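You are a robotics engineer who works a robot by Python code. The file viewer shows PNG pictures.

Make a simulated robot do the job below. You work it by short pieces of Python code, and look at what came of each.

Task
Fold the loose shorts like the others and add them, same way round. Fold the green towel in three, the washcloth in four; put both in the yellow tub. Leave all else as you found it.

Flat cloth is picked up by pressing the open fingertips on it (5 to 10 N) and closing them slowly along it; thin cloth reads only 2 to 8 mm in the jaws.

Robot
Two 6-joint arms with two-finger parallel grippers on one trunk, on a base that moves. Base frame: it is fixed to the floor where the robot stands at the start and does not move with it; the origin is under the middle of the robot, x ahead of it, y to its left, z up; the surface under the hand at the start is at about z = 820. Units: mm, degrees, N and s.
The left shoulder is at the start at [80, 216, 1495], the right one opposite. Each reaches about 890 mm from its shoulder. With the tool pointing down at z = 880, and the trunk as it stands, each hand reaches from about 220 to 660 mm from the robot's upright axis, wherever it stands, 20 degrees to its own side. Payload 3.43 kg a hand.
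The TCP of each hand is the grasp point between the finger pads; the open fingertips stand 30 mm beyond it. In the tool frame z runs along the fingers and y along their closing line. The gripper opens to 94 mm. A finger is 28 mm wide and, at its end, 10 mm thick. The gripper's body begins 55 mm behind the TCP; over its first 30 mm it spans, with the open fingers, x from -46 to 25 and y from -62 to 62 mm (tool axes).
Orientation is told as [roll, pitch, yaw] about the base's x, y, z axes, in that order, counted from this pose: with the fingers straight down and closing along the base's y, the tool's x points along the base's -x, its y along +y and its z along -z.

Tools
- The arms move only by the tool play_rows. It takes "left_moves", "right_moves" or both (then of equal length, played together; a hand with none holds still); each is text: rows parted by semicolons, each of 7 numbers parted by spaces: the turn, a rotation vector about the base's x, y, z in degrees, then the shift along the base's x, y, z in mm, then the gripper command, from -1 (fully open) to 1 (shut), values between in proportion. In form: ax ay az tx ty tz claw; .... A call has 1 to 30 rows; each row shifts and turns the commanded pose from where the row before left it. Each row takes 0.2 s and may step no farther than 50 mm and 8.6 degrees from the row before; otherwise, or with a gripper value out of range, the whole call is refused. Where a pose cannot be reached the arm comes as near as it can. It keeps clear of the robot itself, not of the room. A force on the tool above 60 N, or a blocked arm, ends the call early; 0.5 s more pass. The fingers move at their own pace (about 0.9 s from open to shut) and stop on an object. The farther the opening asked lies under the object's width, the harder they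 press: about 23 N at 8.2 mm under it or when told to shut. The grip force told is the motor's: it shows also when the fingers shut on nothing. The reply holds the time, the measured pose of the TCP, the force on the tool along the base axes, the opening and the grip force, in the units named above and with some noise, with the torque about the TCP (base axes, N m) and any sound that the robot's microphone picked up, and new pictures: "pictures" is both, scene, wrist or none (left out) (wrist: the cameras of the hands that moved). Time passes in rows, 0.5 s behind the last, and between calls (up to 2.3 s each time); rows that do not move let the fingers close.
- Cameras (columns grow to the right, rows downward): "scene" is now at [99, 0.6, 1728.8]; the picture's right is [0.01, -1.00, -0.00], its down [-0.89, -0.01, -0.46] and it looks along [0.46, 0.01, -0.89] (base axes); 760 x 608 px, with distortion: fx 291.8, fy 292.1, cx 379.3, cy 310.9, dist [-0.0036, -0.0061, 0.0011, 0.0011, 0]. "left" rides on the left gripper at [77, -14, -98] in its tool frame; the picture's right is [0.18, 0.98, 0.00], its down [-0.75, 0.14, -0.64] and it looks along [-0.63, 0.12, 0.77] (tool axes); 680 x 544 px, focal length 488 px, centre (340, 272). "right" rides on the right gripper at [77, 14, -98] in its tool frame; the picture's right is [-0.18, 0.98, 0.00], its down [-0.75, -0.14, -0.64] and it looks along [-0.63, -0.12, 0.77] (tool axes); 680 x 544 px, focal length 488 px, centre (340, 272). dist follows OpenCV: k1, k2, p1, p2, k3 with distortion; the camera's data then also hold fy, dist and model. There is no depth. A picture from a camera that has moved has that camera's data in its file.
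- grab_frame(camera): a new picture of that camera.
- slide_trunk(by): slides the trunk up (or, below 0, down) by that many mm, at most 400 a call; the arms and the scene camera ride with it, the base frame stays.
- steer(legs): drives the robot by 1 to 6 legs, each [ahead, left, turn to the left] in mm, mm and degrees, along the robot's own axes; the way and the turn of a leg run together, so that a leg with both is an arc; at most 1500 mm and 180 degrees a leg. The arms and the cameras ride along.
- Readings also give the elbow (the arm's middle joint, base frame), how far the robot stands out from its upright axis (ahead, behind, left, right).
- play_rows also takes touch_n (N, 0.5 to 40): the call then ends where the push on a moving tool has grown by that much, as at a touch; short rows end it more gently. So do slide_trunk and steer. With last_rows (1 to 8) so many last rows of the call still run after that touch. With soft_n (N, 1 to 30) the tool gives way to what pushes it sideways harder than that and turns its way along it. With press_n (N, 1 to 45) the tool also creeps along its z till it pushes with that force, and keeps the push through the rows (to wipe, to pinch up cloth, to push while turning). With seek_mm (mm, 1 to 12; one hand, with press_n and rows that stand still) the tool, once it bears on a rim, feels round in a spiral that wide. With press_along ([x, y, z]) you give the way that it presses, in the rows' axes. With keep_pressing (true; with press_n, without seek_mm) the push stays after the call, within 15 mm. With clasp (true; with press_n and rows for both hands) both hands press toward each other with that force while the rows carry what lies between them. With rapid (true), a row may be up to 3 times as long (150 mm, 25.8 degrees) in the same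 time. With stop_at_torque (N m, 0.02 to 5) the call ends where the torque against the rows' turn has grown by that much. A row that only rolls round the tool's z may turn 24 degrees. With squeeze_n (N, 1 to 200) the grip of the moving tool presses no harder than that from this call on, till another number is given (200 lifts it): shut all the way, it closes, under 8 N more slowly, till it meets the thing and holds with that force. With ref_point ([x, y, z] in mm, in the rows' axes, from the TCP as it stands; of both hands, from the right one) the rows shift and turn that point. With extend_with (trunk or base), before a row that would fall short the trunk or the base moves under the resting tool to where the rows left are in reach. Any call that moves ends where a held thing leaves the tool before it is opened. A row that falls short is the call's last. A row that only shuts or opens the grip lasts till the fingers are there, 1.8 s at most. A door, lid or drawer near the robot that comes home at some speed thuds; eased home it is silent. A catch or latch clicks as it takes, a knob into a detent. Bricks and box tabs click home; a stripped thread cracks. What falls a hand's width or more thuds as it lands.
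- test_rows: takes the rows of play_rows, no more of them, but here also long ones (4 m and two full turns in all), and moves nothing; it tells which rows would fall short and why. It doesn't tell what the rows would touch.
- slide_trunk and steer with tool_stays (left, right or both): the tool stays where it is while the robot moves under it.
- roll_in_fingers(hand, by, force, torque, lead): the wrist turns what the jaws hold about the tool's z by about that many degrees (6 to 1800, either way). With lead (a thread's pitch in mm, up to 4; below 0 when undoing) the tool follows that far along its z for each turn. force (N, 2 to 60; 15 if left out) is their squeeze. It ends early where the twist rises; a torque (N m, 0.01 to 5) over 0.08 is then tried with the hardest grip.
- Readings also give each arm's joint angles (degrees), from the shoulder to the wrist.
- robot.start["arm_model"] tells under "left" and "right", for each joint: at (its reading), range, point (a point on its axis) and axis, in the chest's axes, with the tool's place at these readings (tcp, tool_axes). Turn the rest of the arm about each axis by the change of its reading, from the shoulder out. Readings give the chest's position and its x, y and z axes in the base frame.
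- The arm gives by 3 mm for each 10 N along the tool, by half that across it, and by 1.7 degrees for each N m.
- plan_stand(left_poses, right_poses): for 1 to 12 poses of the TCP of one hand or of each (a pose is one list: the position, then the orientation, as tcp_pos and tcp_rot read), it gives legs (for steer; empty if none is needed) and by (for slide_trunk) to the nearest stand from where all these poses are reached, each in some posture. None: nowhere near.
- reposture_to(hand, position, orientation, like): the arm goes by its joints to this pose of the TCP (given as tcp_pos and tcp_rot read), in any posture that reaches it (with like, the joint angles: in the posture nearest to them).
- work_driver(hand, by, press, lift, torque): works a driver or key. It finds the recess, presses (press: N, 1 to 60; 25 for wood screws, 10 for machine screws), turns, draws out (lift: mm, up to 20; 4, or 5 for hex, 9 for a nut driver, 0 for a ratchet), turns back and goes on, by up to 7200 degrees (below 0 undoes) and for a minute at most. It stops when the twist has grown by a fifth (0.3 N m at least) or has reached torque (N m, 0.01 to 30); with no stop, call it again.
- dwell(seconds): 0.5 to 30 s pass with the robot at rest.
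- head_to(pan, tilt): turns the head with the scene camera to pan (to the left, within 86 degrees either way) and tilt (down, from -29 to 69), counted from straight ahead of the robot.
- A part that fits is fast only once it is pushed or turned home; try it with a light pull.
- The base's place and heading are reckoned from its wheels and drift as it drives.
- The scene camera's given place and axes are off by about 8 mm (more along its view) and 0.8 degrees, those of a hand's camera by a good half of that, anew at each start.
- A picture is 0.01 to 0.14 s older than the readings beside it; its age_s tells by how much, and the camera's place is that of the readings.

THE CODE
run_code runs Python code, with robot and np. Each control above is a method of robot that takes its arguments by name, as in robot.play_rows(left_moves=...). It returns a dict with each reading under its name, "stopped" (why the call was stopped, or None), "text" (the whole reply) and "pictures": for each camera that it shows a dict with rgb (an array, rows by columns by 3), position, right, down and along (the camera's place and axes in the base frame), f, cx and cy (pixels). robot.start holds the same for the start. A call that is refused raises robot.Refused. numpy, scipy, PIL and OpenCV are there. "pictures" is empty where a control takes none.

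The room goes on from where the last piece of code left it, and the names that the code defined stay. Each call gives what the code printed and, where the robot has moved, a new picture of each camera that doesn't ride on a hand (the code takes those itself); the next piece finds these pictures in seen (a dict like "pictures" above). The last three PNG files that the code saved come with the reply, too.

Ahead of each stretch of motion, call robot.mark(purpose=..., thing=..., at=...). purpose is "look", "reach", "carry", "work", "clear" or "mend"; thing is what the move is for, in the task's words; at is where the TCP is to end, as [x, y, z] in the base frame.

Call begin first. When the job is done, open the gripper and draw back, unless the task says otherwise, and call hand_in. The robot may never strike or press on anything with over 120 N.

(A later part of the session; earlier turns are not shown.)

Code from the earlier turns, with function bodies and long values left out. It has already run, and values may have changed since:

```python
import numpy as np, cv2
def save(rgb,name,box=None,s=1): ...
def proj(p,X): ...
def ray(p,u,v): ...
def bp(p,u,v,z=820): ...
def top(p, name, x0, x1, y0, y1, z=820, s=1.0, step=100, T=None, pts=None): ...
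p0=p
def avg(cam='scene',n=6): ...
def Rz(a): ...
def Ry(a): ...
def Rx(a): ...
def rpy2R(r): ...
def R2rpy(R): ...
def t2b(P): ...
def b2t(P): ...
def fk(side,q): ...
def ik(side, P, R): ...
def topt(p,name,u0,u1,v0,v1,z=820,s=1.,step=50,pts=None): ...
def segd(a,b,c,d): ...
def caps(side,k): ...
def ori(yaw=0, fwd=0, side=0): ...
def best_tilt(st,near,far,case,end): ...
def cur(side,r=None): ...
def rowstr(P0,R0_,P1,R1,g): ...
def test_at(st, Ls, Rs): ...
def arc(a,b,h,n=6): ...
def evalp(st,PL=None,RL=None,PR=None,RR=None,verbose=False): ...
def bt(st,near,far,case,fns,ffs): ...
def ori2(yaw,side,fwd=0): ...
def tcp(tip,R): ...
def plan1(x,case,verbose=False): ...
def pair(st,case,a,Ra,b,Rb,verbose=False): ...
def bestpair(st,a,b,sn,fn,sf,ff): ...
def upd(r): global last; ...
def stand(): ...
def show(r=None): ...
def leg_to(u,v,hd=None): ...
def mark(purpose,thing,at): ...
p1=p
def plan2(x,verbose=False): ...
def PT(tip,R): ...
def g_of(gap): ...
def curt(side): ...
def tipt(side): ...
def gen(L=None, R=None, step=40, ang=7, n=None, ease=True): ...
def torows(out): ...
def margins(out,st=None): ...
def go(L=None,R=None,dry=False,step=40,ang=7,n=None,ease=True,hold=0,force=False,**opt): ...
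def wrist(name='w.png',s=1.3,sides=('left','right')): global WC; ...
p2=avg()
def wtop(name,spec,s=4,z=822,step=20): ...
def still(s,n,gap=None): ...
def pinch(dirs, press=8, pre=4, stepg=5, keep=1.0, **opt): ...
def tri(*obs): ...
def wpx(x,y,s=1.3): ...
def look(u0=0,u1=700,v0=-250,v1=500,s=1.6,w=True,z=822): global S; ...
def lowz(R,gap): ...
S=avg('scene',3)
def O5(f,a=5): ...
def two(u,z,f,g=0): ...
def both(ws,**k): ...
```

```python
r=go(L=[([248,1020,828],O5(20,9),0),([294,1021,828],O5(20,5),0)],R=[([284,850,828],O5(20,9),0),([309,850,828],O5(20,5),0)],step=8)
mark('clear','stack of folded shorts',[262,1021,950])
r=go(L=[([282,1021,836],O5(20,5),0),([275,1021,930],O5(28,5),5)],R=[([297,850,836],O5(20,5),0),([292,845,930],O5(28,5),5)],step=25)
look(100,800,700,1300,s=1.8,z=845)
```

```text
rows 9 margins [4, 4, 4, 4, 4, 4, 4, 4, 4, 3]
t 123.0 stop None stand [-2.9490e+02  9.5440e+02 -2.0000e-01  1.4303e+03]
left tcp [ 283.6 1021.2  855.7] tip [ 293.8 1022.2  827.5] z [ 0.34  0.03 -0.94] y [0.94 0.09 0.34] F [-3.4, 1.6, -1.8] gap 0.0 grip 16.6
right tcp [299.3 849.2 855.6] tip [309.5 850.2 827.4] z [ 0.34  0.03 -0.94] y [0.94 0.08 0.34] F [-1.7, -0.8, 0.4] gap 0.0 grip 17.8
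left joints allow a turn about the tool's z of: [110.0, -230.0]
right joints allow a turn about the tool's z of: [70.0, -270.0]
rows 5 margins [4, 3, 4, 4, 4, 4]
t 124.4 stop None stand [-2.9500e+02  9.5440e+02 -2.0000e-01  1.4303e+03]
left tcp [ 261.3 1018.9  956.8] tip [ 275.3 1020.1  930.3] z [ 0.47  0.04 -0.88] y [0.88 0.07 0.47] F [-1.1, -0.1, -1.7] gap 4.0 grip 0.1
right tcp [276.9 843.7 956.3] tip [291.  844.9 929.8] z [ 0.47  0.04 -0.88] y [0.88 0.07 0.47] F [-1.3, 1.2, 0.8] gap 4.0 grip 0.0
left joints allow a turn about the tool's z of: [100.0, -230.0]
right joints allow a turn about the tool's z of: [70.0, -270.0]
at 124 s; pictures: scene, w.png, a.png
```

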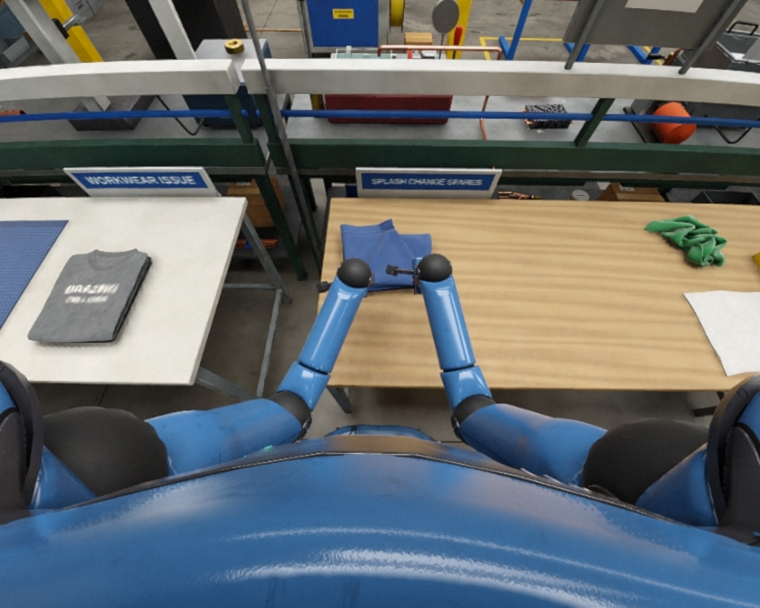

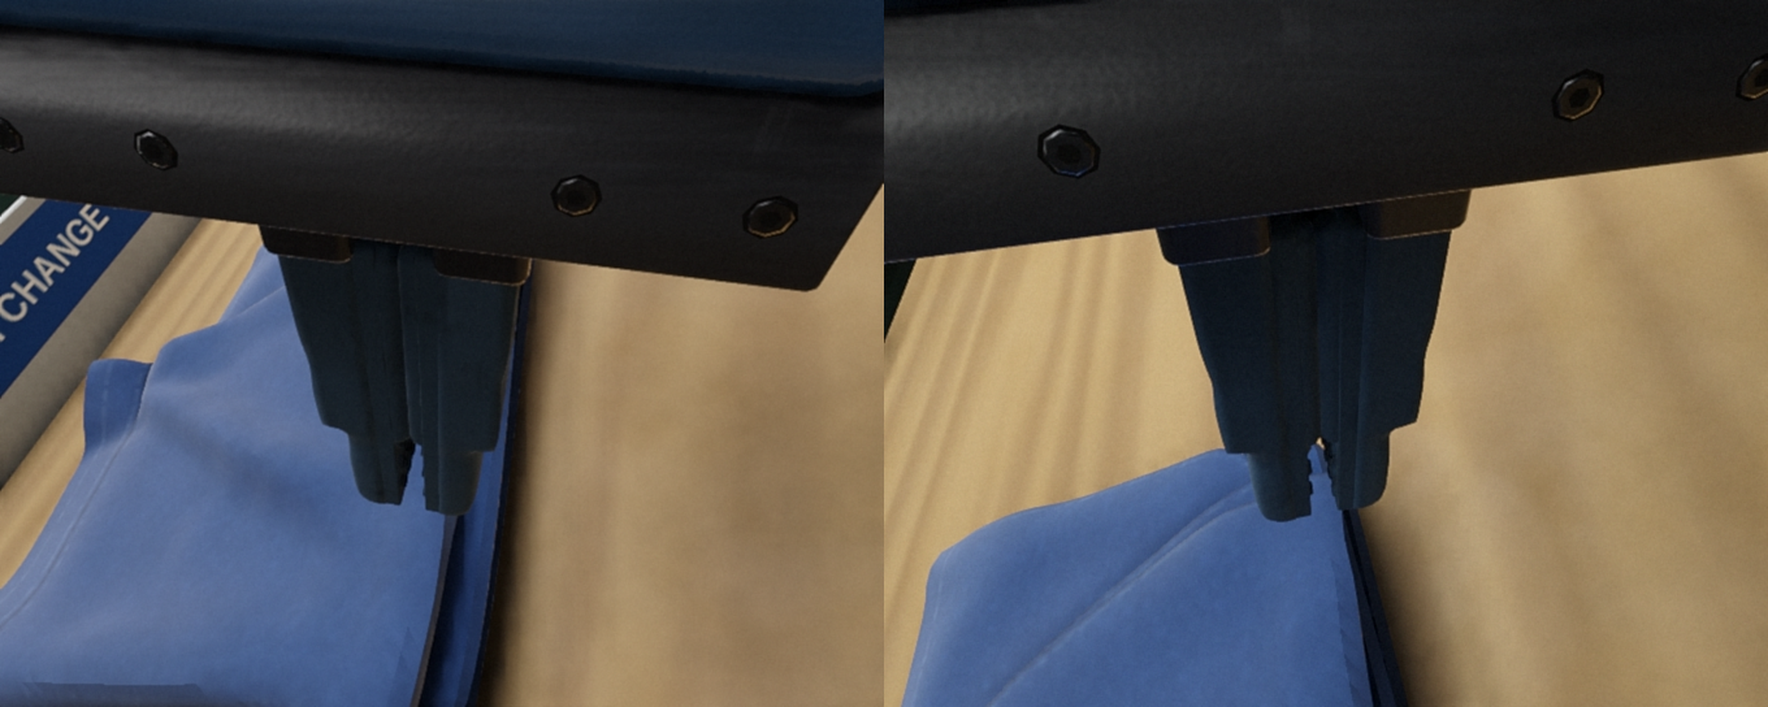

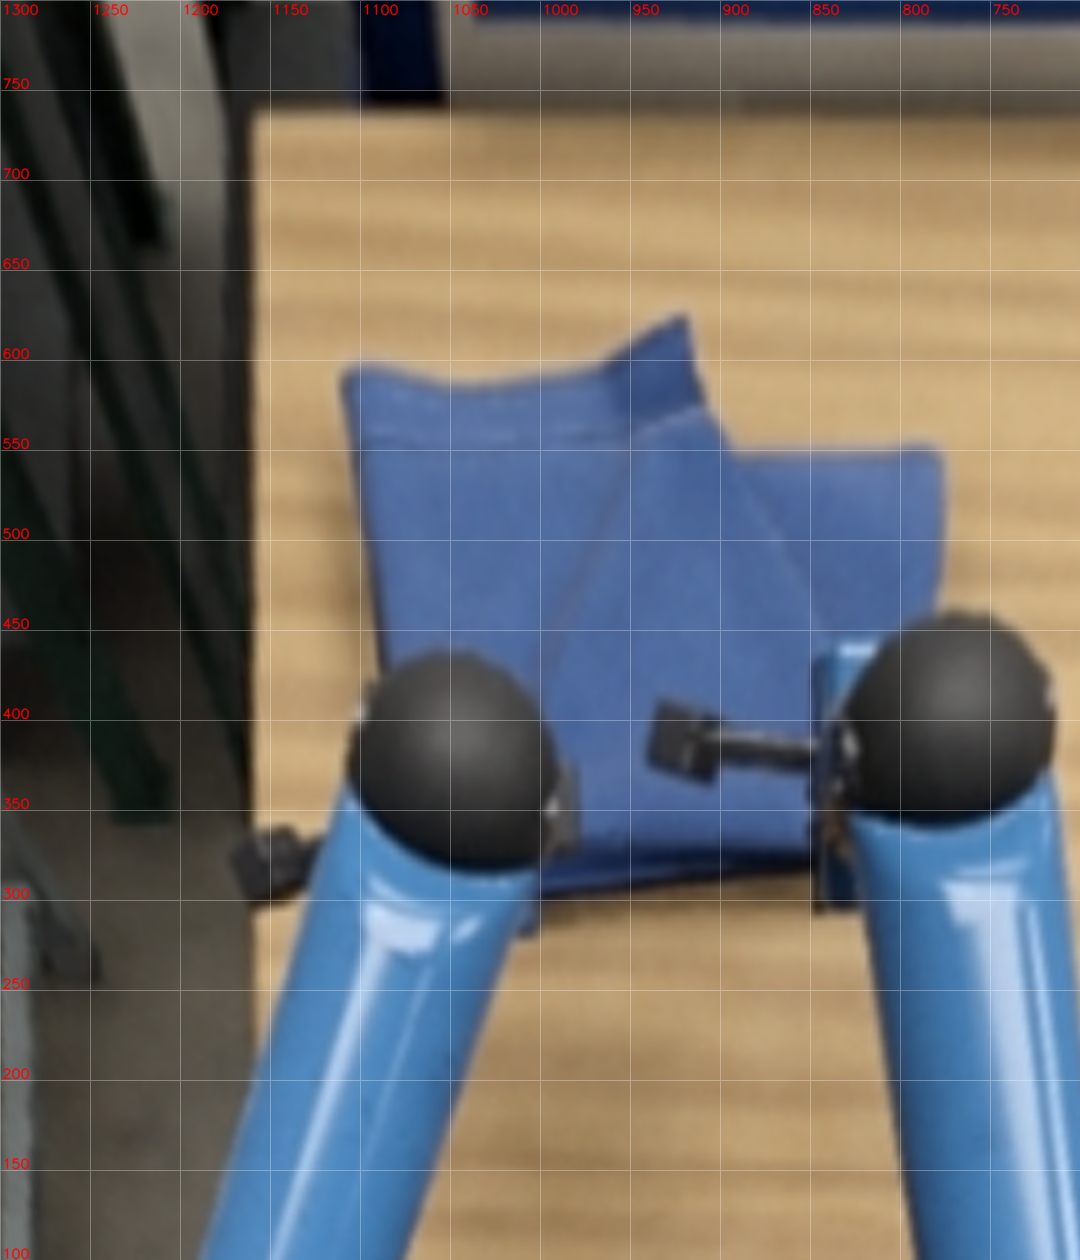

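```python
save(S['rgb'],'b.png',(330,205,450,305),11)
c=proj(S,t2b([626,920,845]))[0]; c2=proj(S,t2b([575,908,845]))[0]; c3=proj(S,t2b([598,966,845]))[0]
print(tri((S,*c),wpx(93,361)), tri((S,*c2),wpx(153,363)), tri((S,*c3),wpx(86,450)))
c4=proj(S,t2b([552,782,845]))[0]; print(tri((S,*c4),wpx(935,560)))
save(np.rot90(WC['left']['rgb'],2).copy(),'c.png',(0,200,280,544),3.5)
```

```text
(array([578.2, 920.8, 890.6]), [np.float64(0.5), np.float64(2.7)]) (array([550.6, 909.2, 870.3]), [np.float64(0.1), np.float64(0.7)]) (array([581.9, 965. , 860.5]), [np.float64(0.3), np.float64(1.8)])
(array([539.9, 785.1, 858.5]), [np.float64(0.1), np.float64(0.6)])
at 124 s; pictures: b.png, c.png
```

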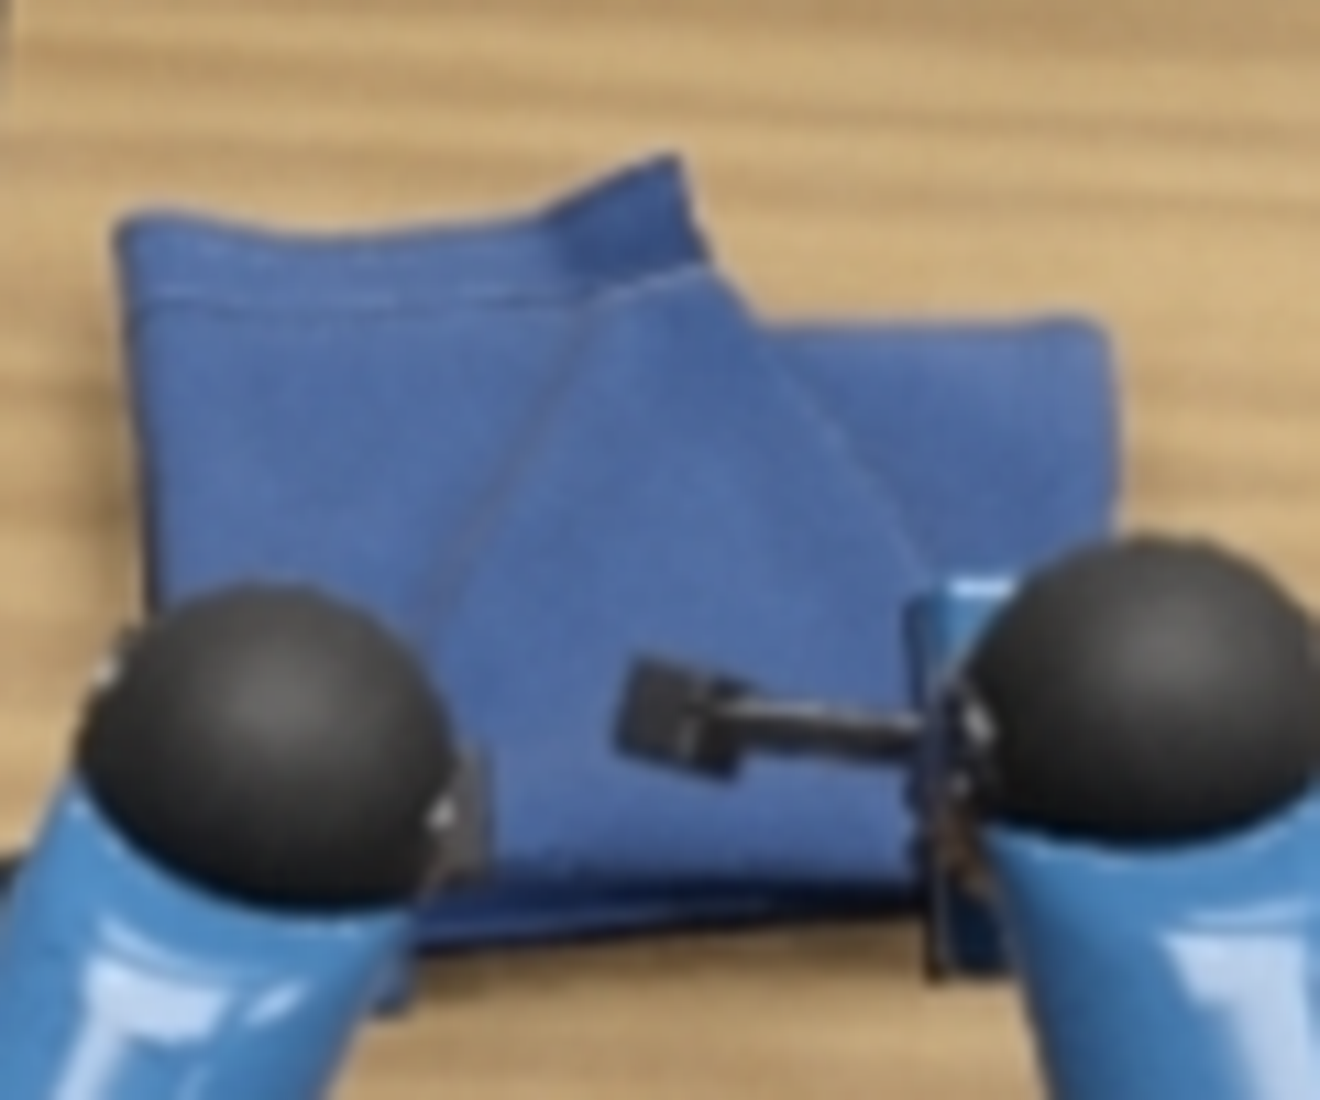

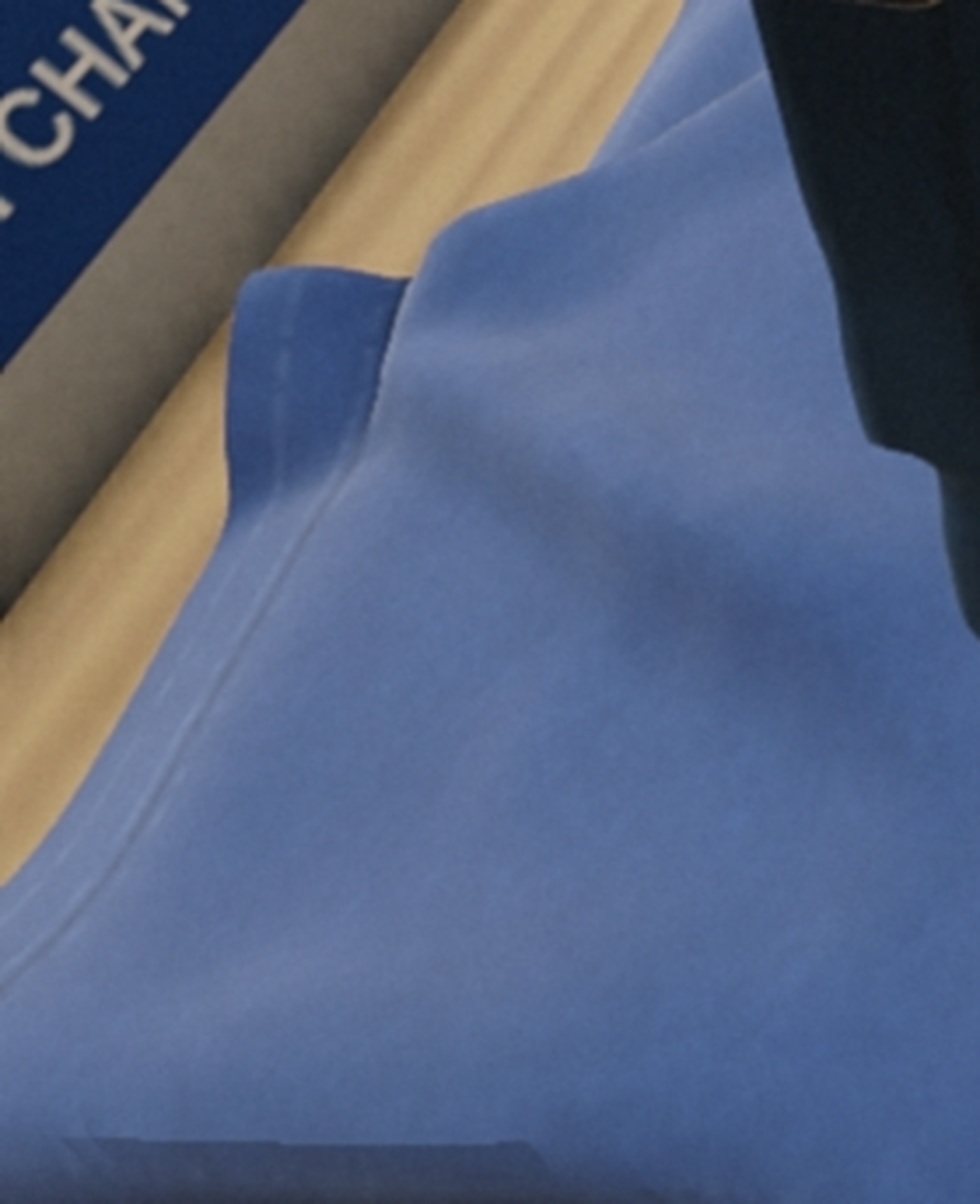

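```python
mark('reach','green towel',[340,-60,1030])
s=stand()
r=go(L=[([s[0]+520,s[1]+110,1000],ori(-8,8),94)],R=[([s[0]+520,s[1]-110,1000],ori(8,8),94)],step=35,ang=8)
r=upd(robot.steer(legs=[leg_to(-180,-175,0)])); show()
look(250,800,-500,100,s=2.2,z=840)
save(S['rgb'],'b.png',(320,190,460,300),9)
```

```text
rows 14 margins [4, 4, 5, 5, 6, 6, 7, 9, 11, 9, 7, 5, 3, 1, 0]
t 127.6 stop None stand [-2.9490e+02  9.5440e+02 -2.0000e-01  1.4303e+03]
left tcp [ 221.3 1064.2 1029.7] tip [ 225.4 1064.1 1000. ] z [ 0.14 -0.   -0.99] y [0.14 0.99 0.02] F [-0.2, -3.0, -2.0] gap 94.1 grip 0.0
right tcp [ 222.1  844.3 1029.8] tip [ 226.3  844.3 1000.1] z [ 0.14 -0.   -0.99] y [-0.14  0.99 -0.02] F [-0.8, -0.7, 0.8] gap 93.7 grip 0.0
left joints allow a turn about the tool's z of: [170.0, -160.0]
right joints allow a turn about the tool's z of: [160.0, -170.0]
t 133.9 stop None stand [-1.8510e+02 -1.7230e+02 -1.0000e-01  1.4303e+03]
left tcp [ 333.5  -61.3 1029.2] tip [337.6 -61.4 999.5] z [ 0.14 -0.   -0.99] y [0.14 0.99 0.02] F [-1.0, -1.1, 0.2] gap 94.1 grip 0.0
right tcp [ 334.8 -281.4 1029.6] tip [ 339.  -281.5  999.9] z [ 0.14 -0.   -0.99] y [-0.14  0.99 -0.02] F [-1.0, -0.9, 1.0] gap 93.7 grip 0.0
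at 134 s; pictures: scene, w.png, a.png, b.png
```

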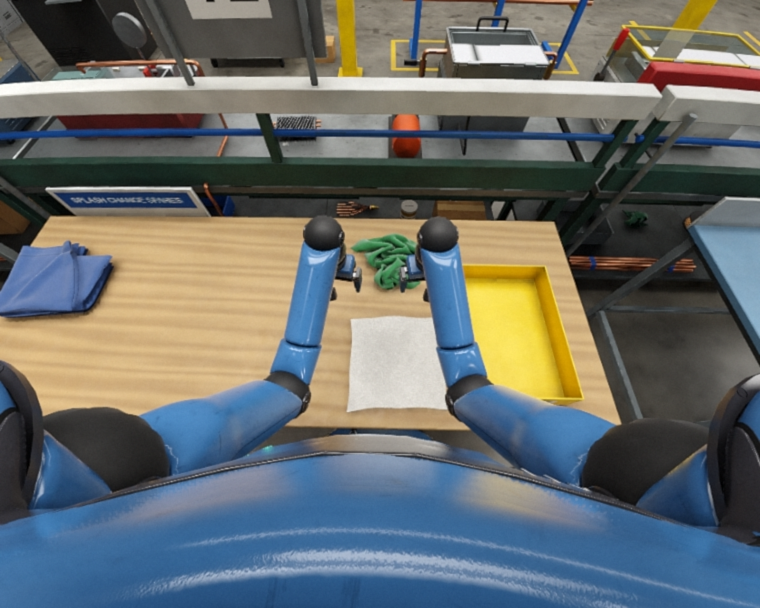

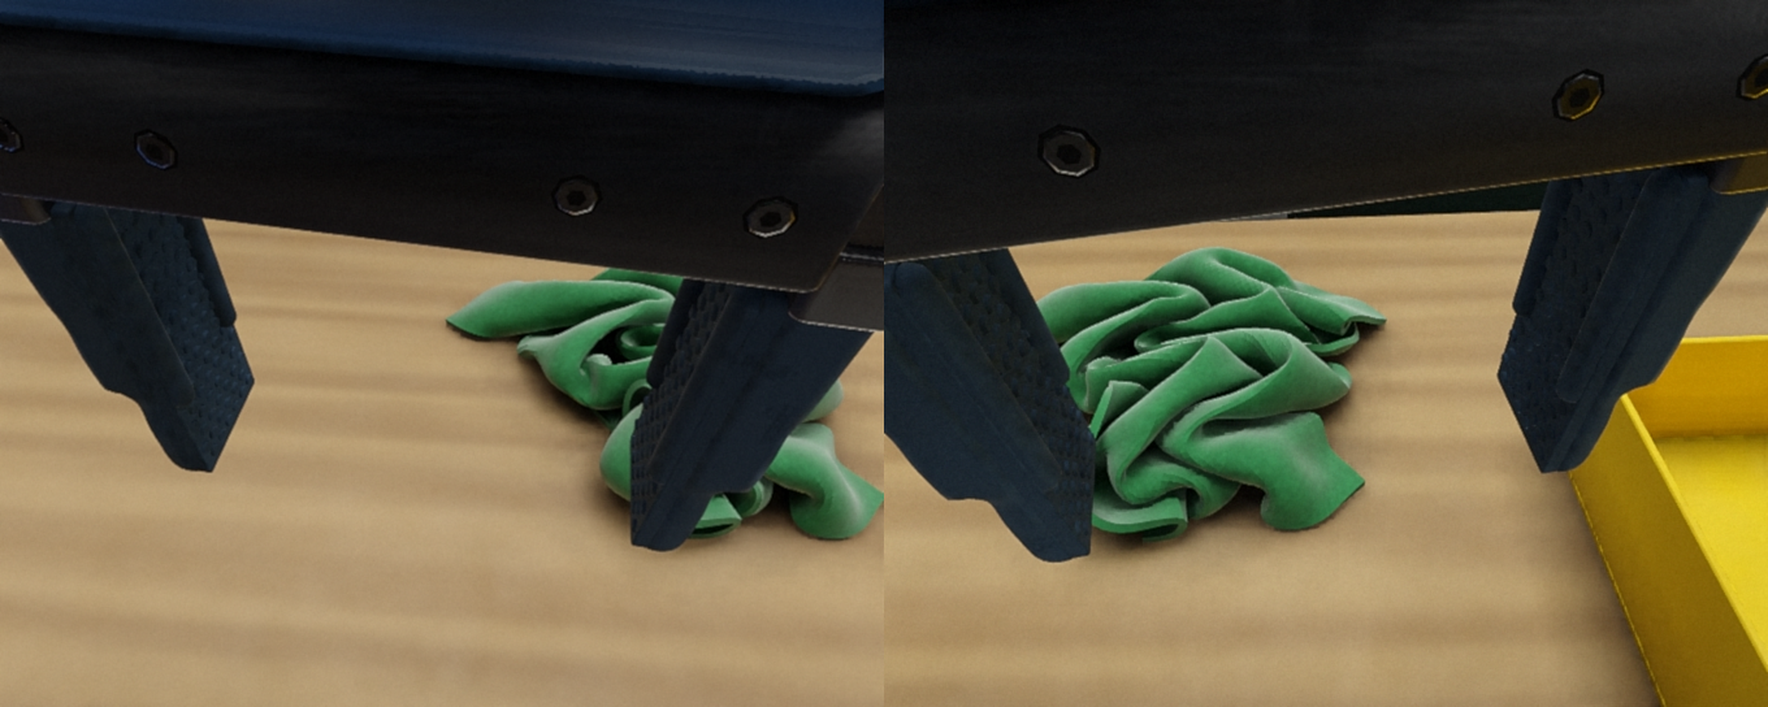

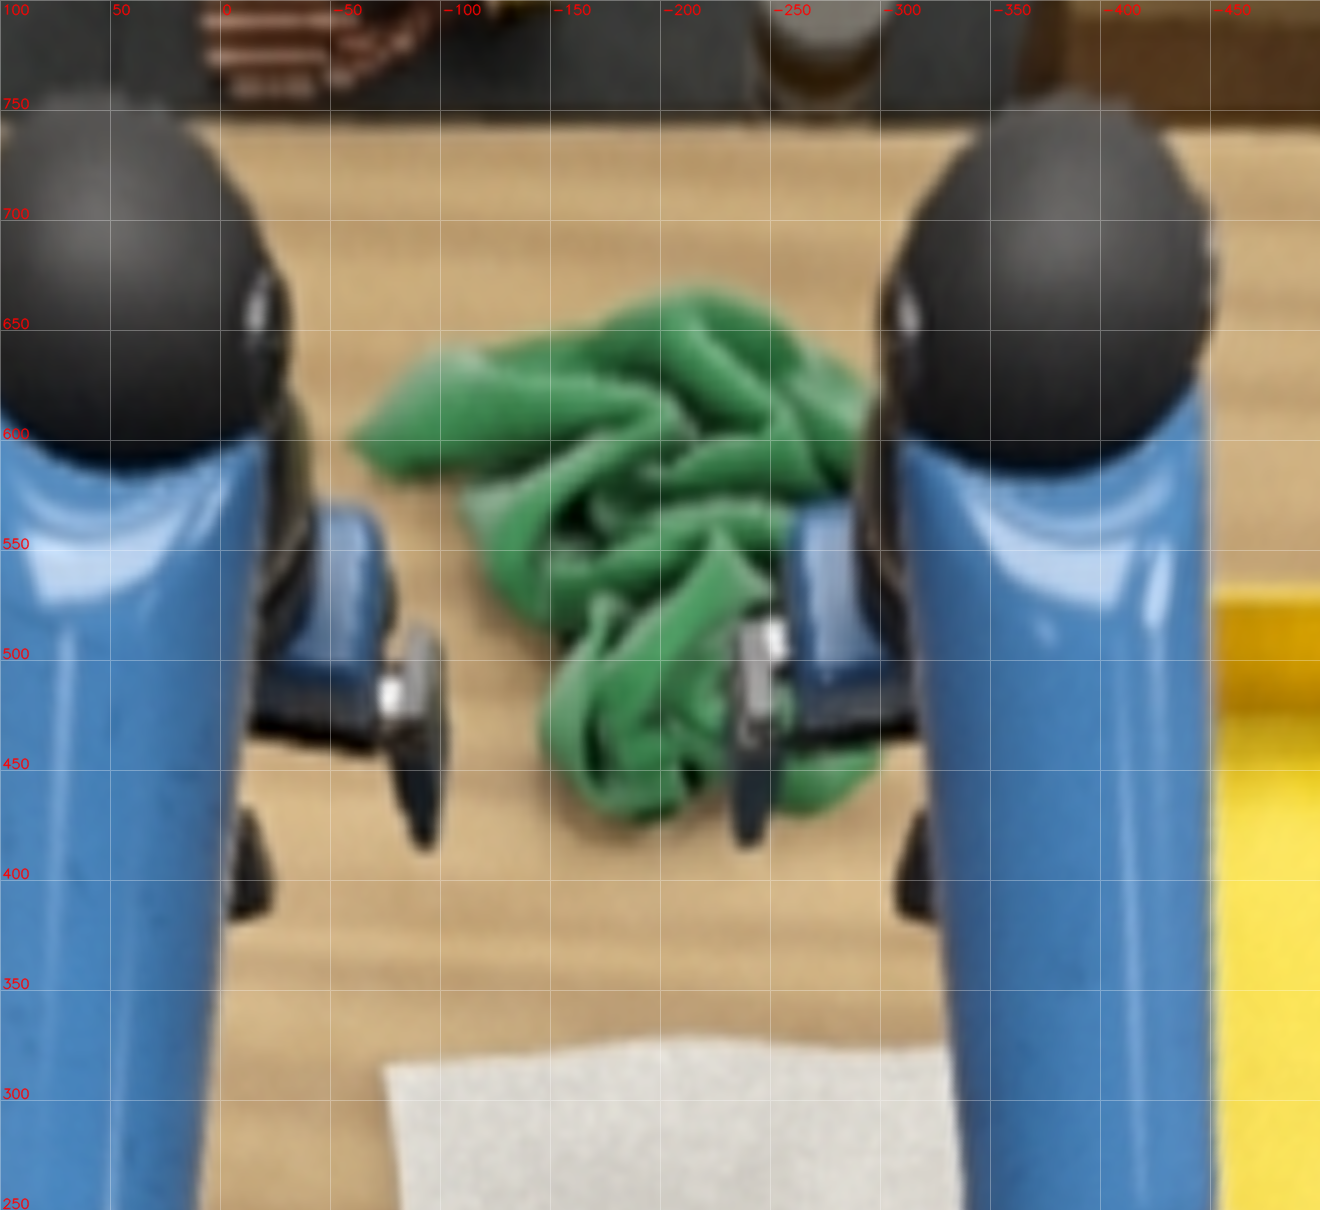

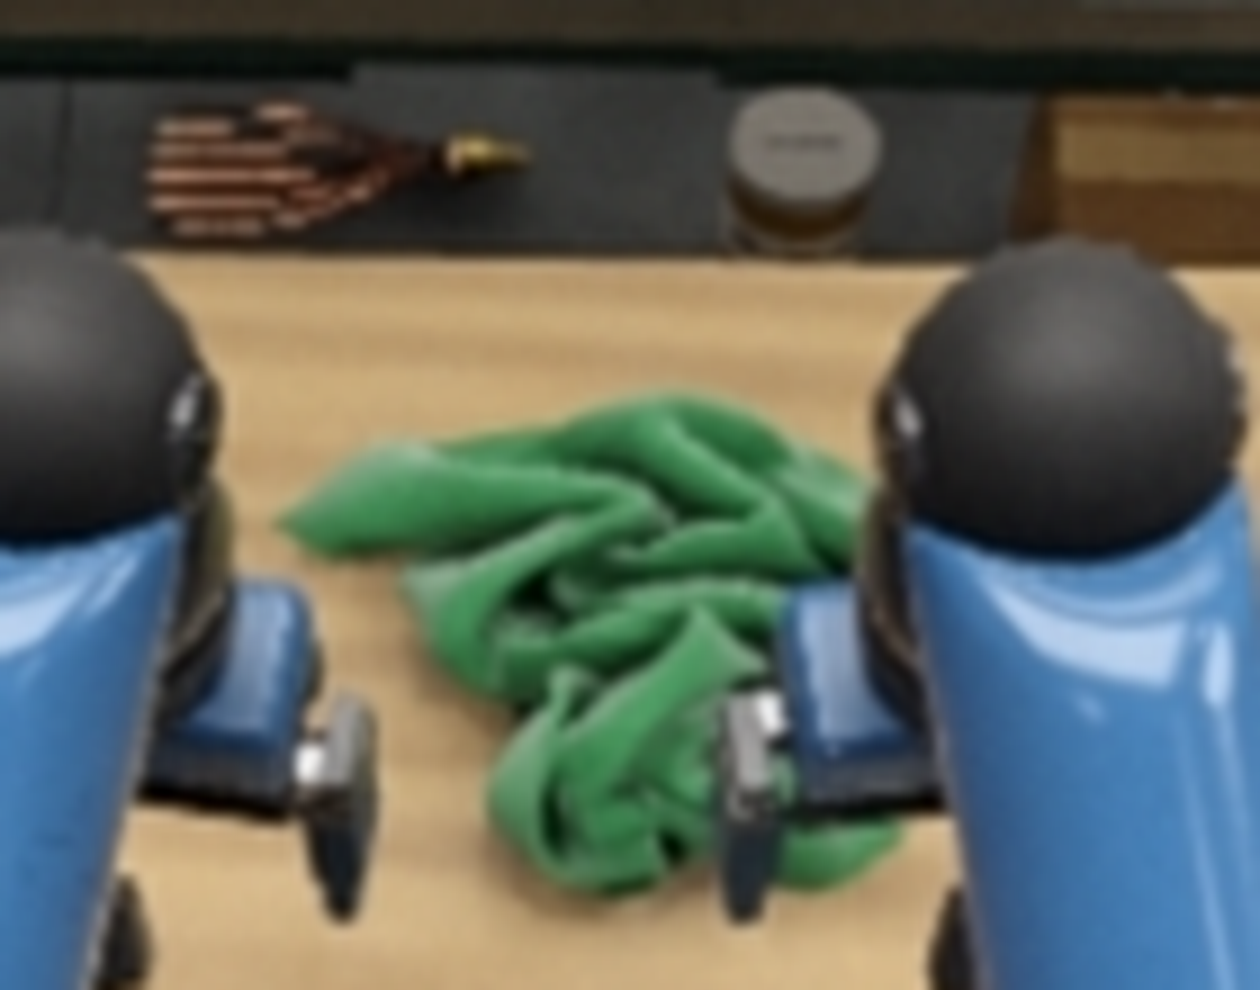

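```python
TW={c:avg(c,4) for c in ('left','right')}; St=S
save(np.rot90(TW['right']['rgb'],2).copy(),'a.png',(100,170,410,440),5)
save(np.rot90(TW['left']['rgb'],2).copy(),'b.png',(330,190,680,440),4.5)
save(S['rgb'],'c.png',(0,225,130,330),8)
```

```text
at 134 s; pictures: a.png, b.png, c.png
```

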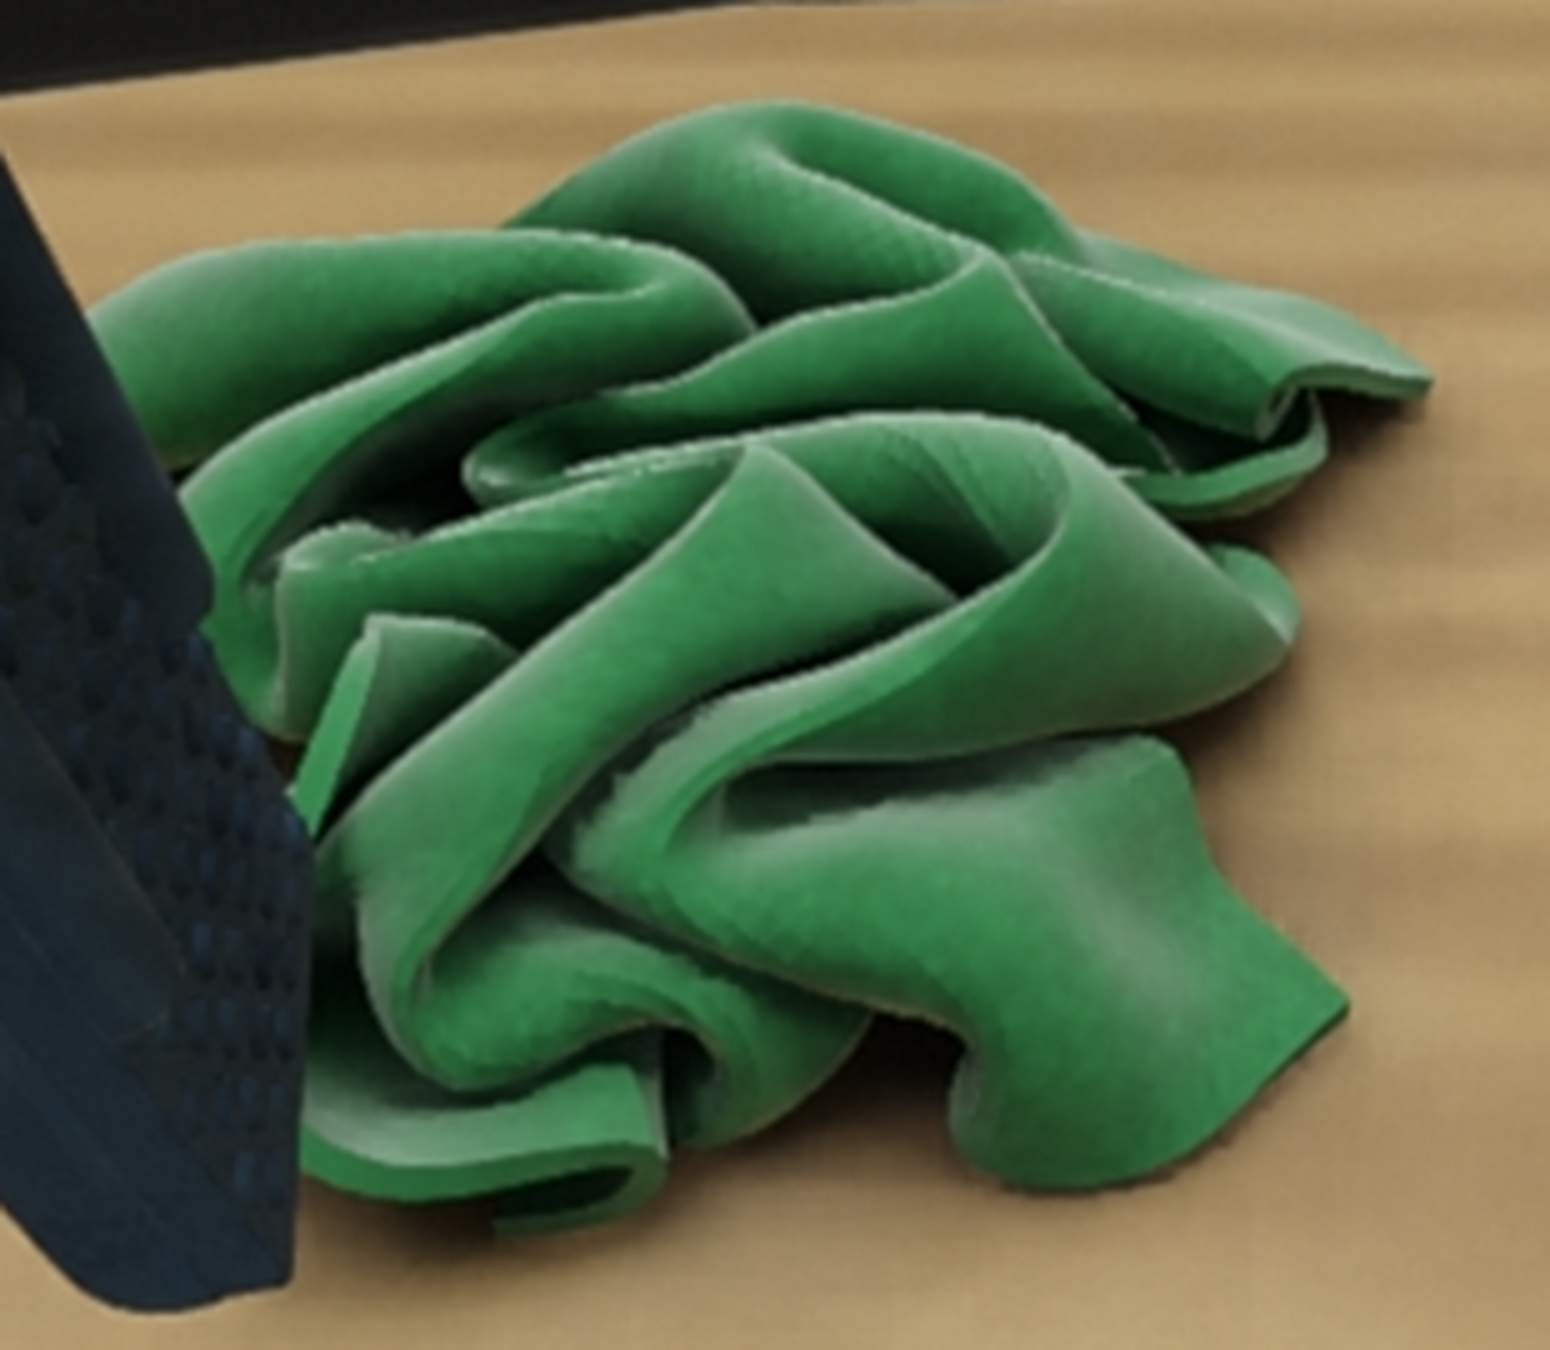

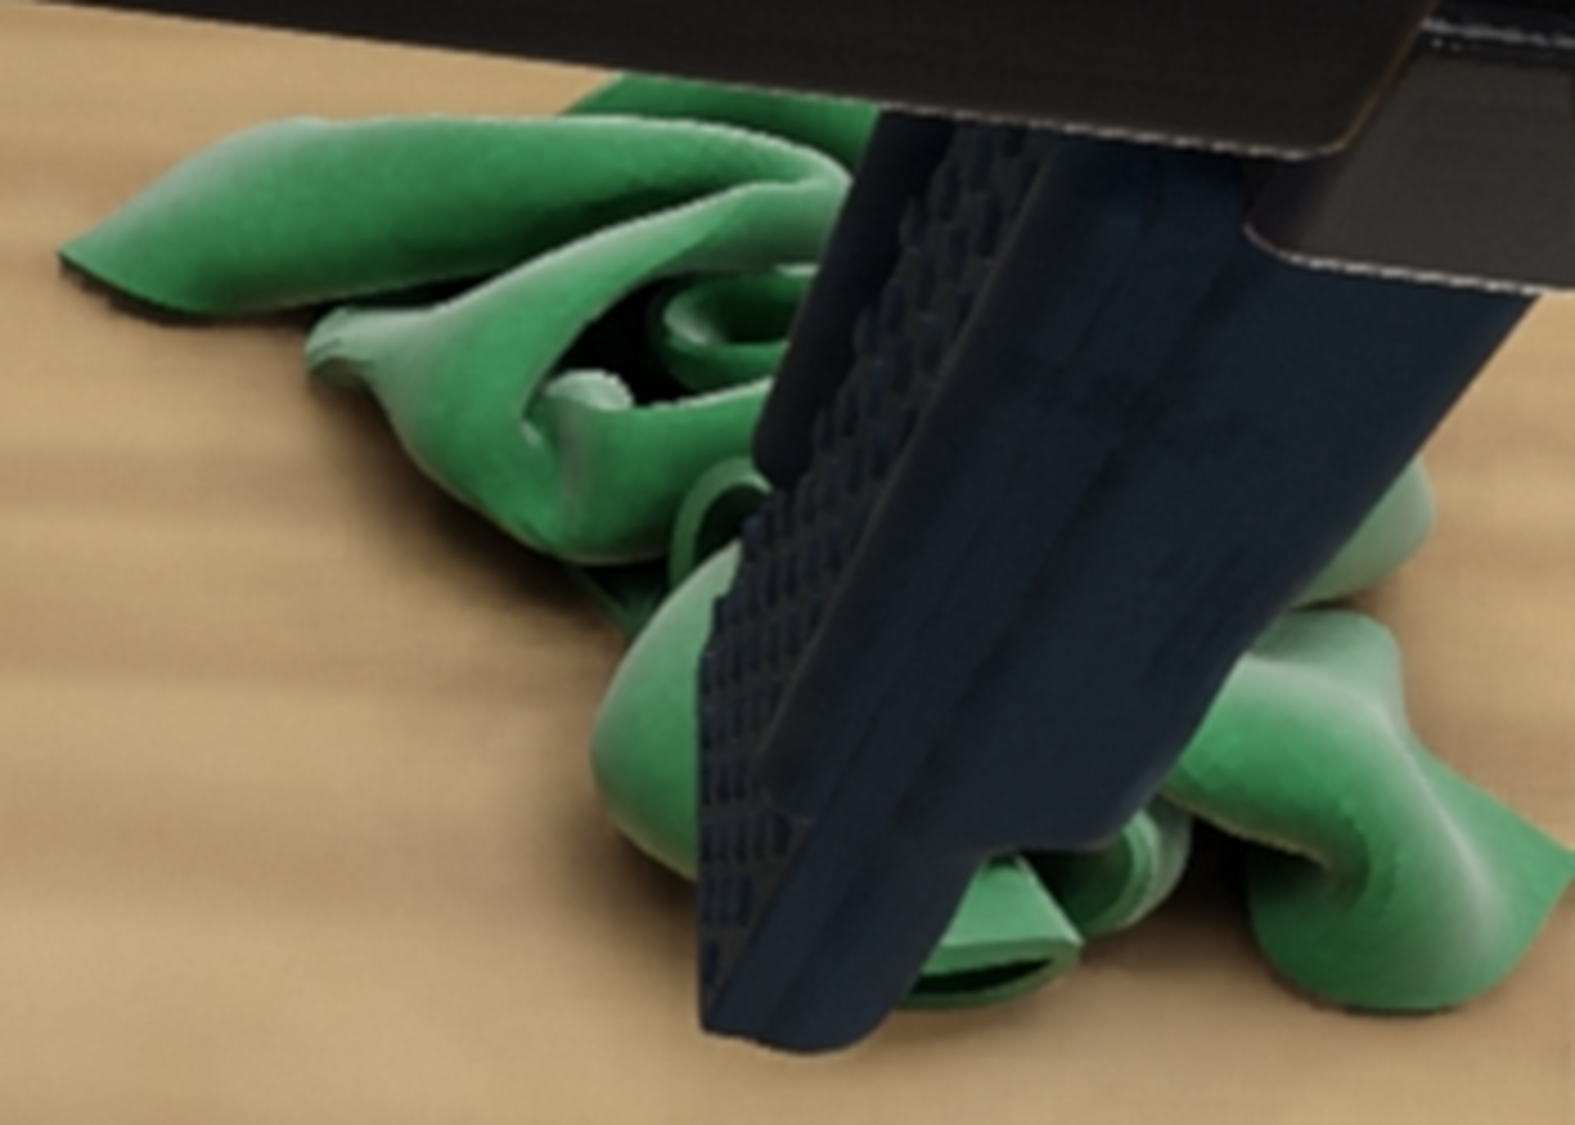

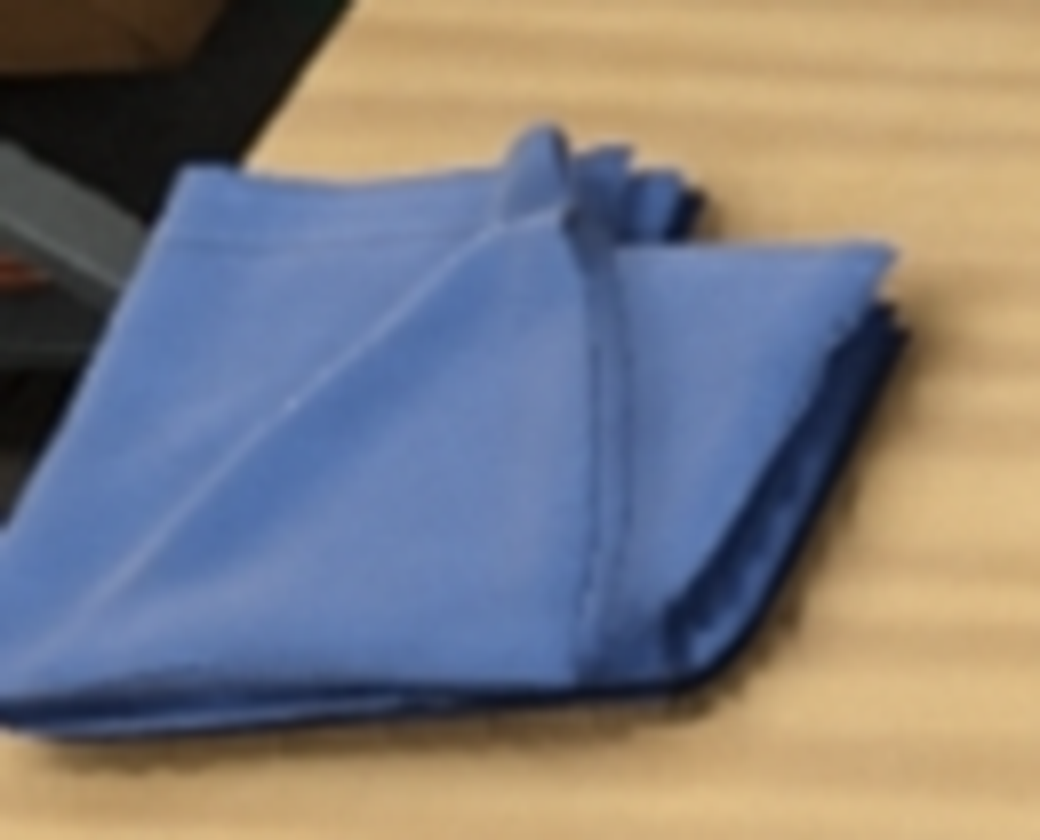

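```python
def rp(x,y): return (TW['right'],679.5-(100+x/5),543.5-(170+y/5))
def lp(x,y): return (TW['left'],679.5-(330+x/4.5),543.5-(190+y/4.5))
print('FL',b2t(bp(*lp(62,255),824)).round(), 'near edge end',b2t(bp(*lp(200,312),823)).round())
def sp(P,u,v,z): return (P,*proj(P,t2b([u,v,z]))[0])
print('FL tri',tri(lp(62,255),sp(St,601,-57,840)))
print('FL ridge top',tri(lp(300,120),sp(St,641,-102,840)))
print('NR',tri(lp(1580,862),rp(1347,1005)),b2t(bp(*rp(1347,1005),824)).round())
for z in (825,835,845,855): print('FR',z,b2t(bp(*rp(1430,382),z)).round(),b2t(bp(*rp(1290,375),z)).round(),b2t(bp(*rp(1310,298),z)).round(), b2t(bp(p0,517,229,z)).round())
ims=[topt(P,None,480,720,-400,-180,z=840,s=3,step=20) for P in (TW['right'],p0,p1)]
save(np.hstack(ims),'a.png')
ims=[topt(P,None,480,720,-220,0,z=830,s=3,step=20) for P in (TW['left'],St,p2)]
save(np.hstack(ims),'b.png')
print('rail',tri((p0,354,62),(St,189,88)))
```

```text
FL [598. -56. 824.] near edge end [582. -84. 823.]
FL tri (array([642.1, -52.3, 789.2]), [np.float64(2.2), np.float64(0.6)])
FL ridge top (array([ 652. , -104.2,  824.3]), [np.float64(3.9), np.float64(1.1)])
NR (array([ 465. , -308.5,  815.8]), [np.float64(0.4), np.float64(0.4)]) [ 459. -308.  824.]
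FR 825 [ 600. -336.  825.] [ 604. -310.  825.] [ 628. -315.  825.] [ 610. -329.  825.]
FR 835 [ 588. -334.  835.] [ 591. -309.  835.] [ 614. -314.  835.] [ 599. -325.  835.]
FR 845 [ 576. -332.  845.] [ 579. -308.  845.] [ 601. -313.  845.] [ 589. -321.  845.]
FR 855 [ 564. -330.  855.] [ 567. -306.  855.] [ 588. -312.  855.] [ 578. -317.  855.]
rail (array([ 913.4,  421. , 1201.8]), [np.float64(0.2), np.float64(0.2)])
at 134 s; pictures: a.png, b.png
```

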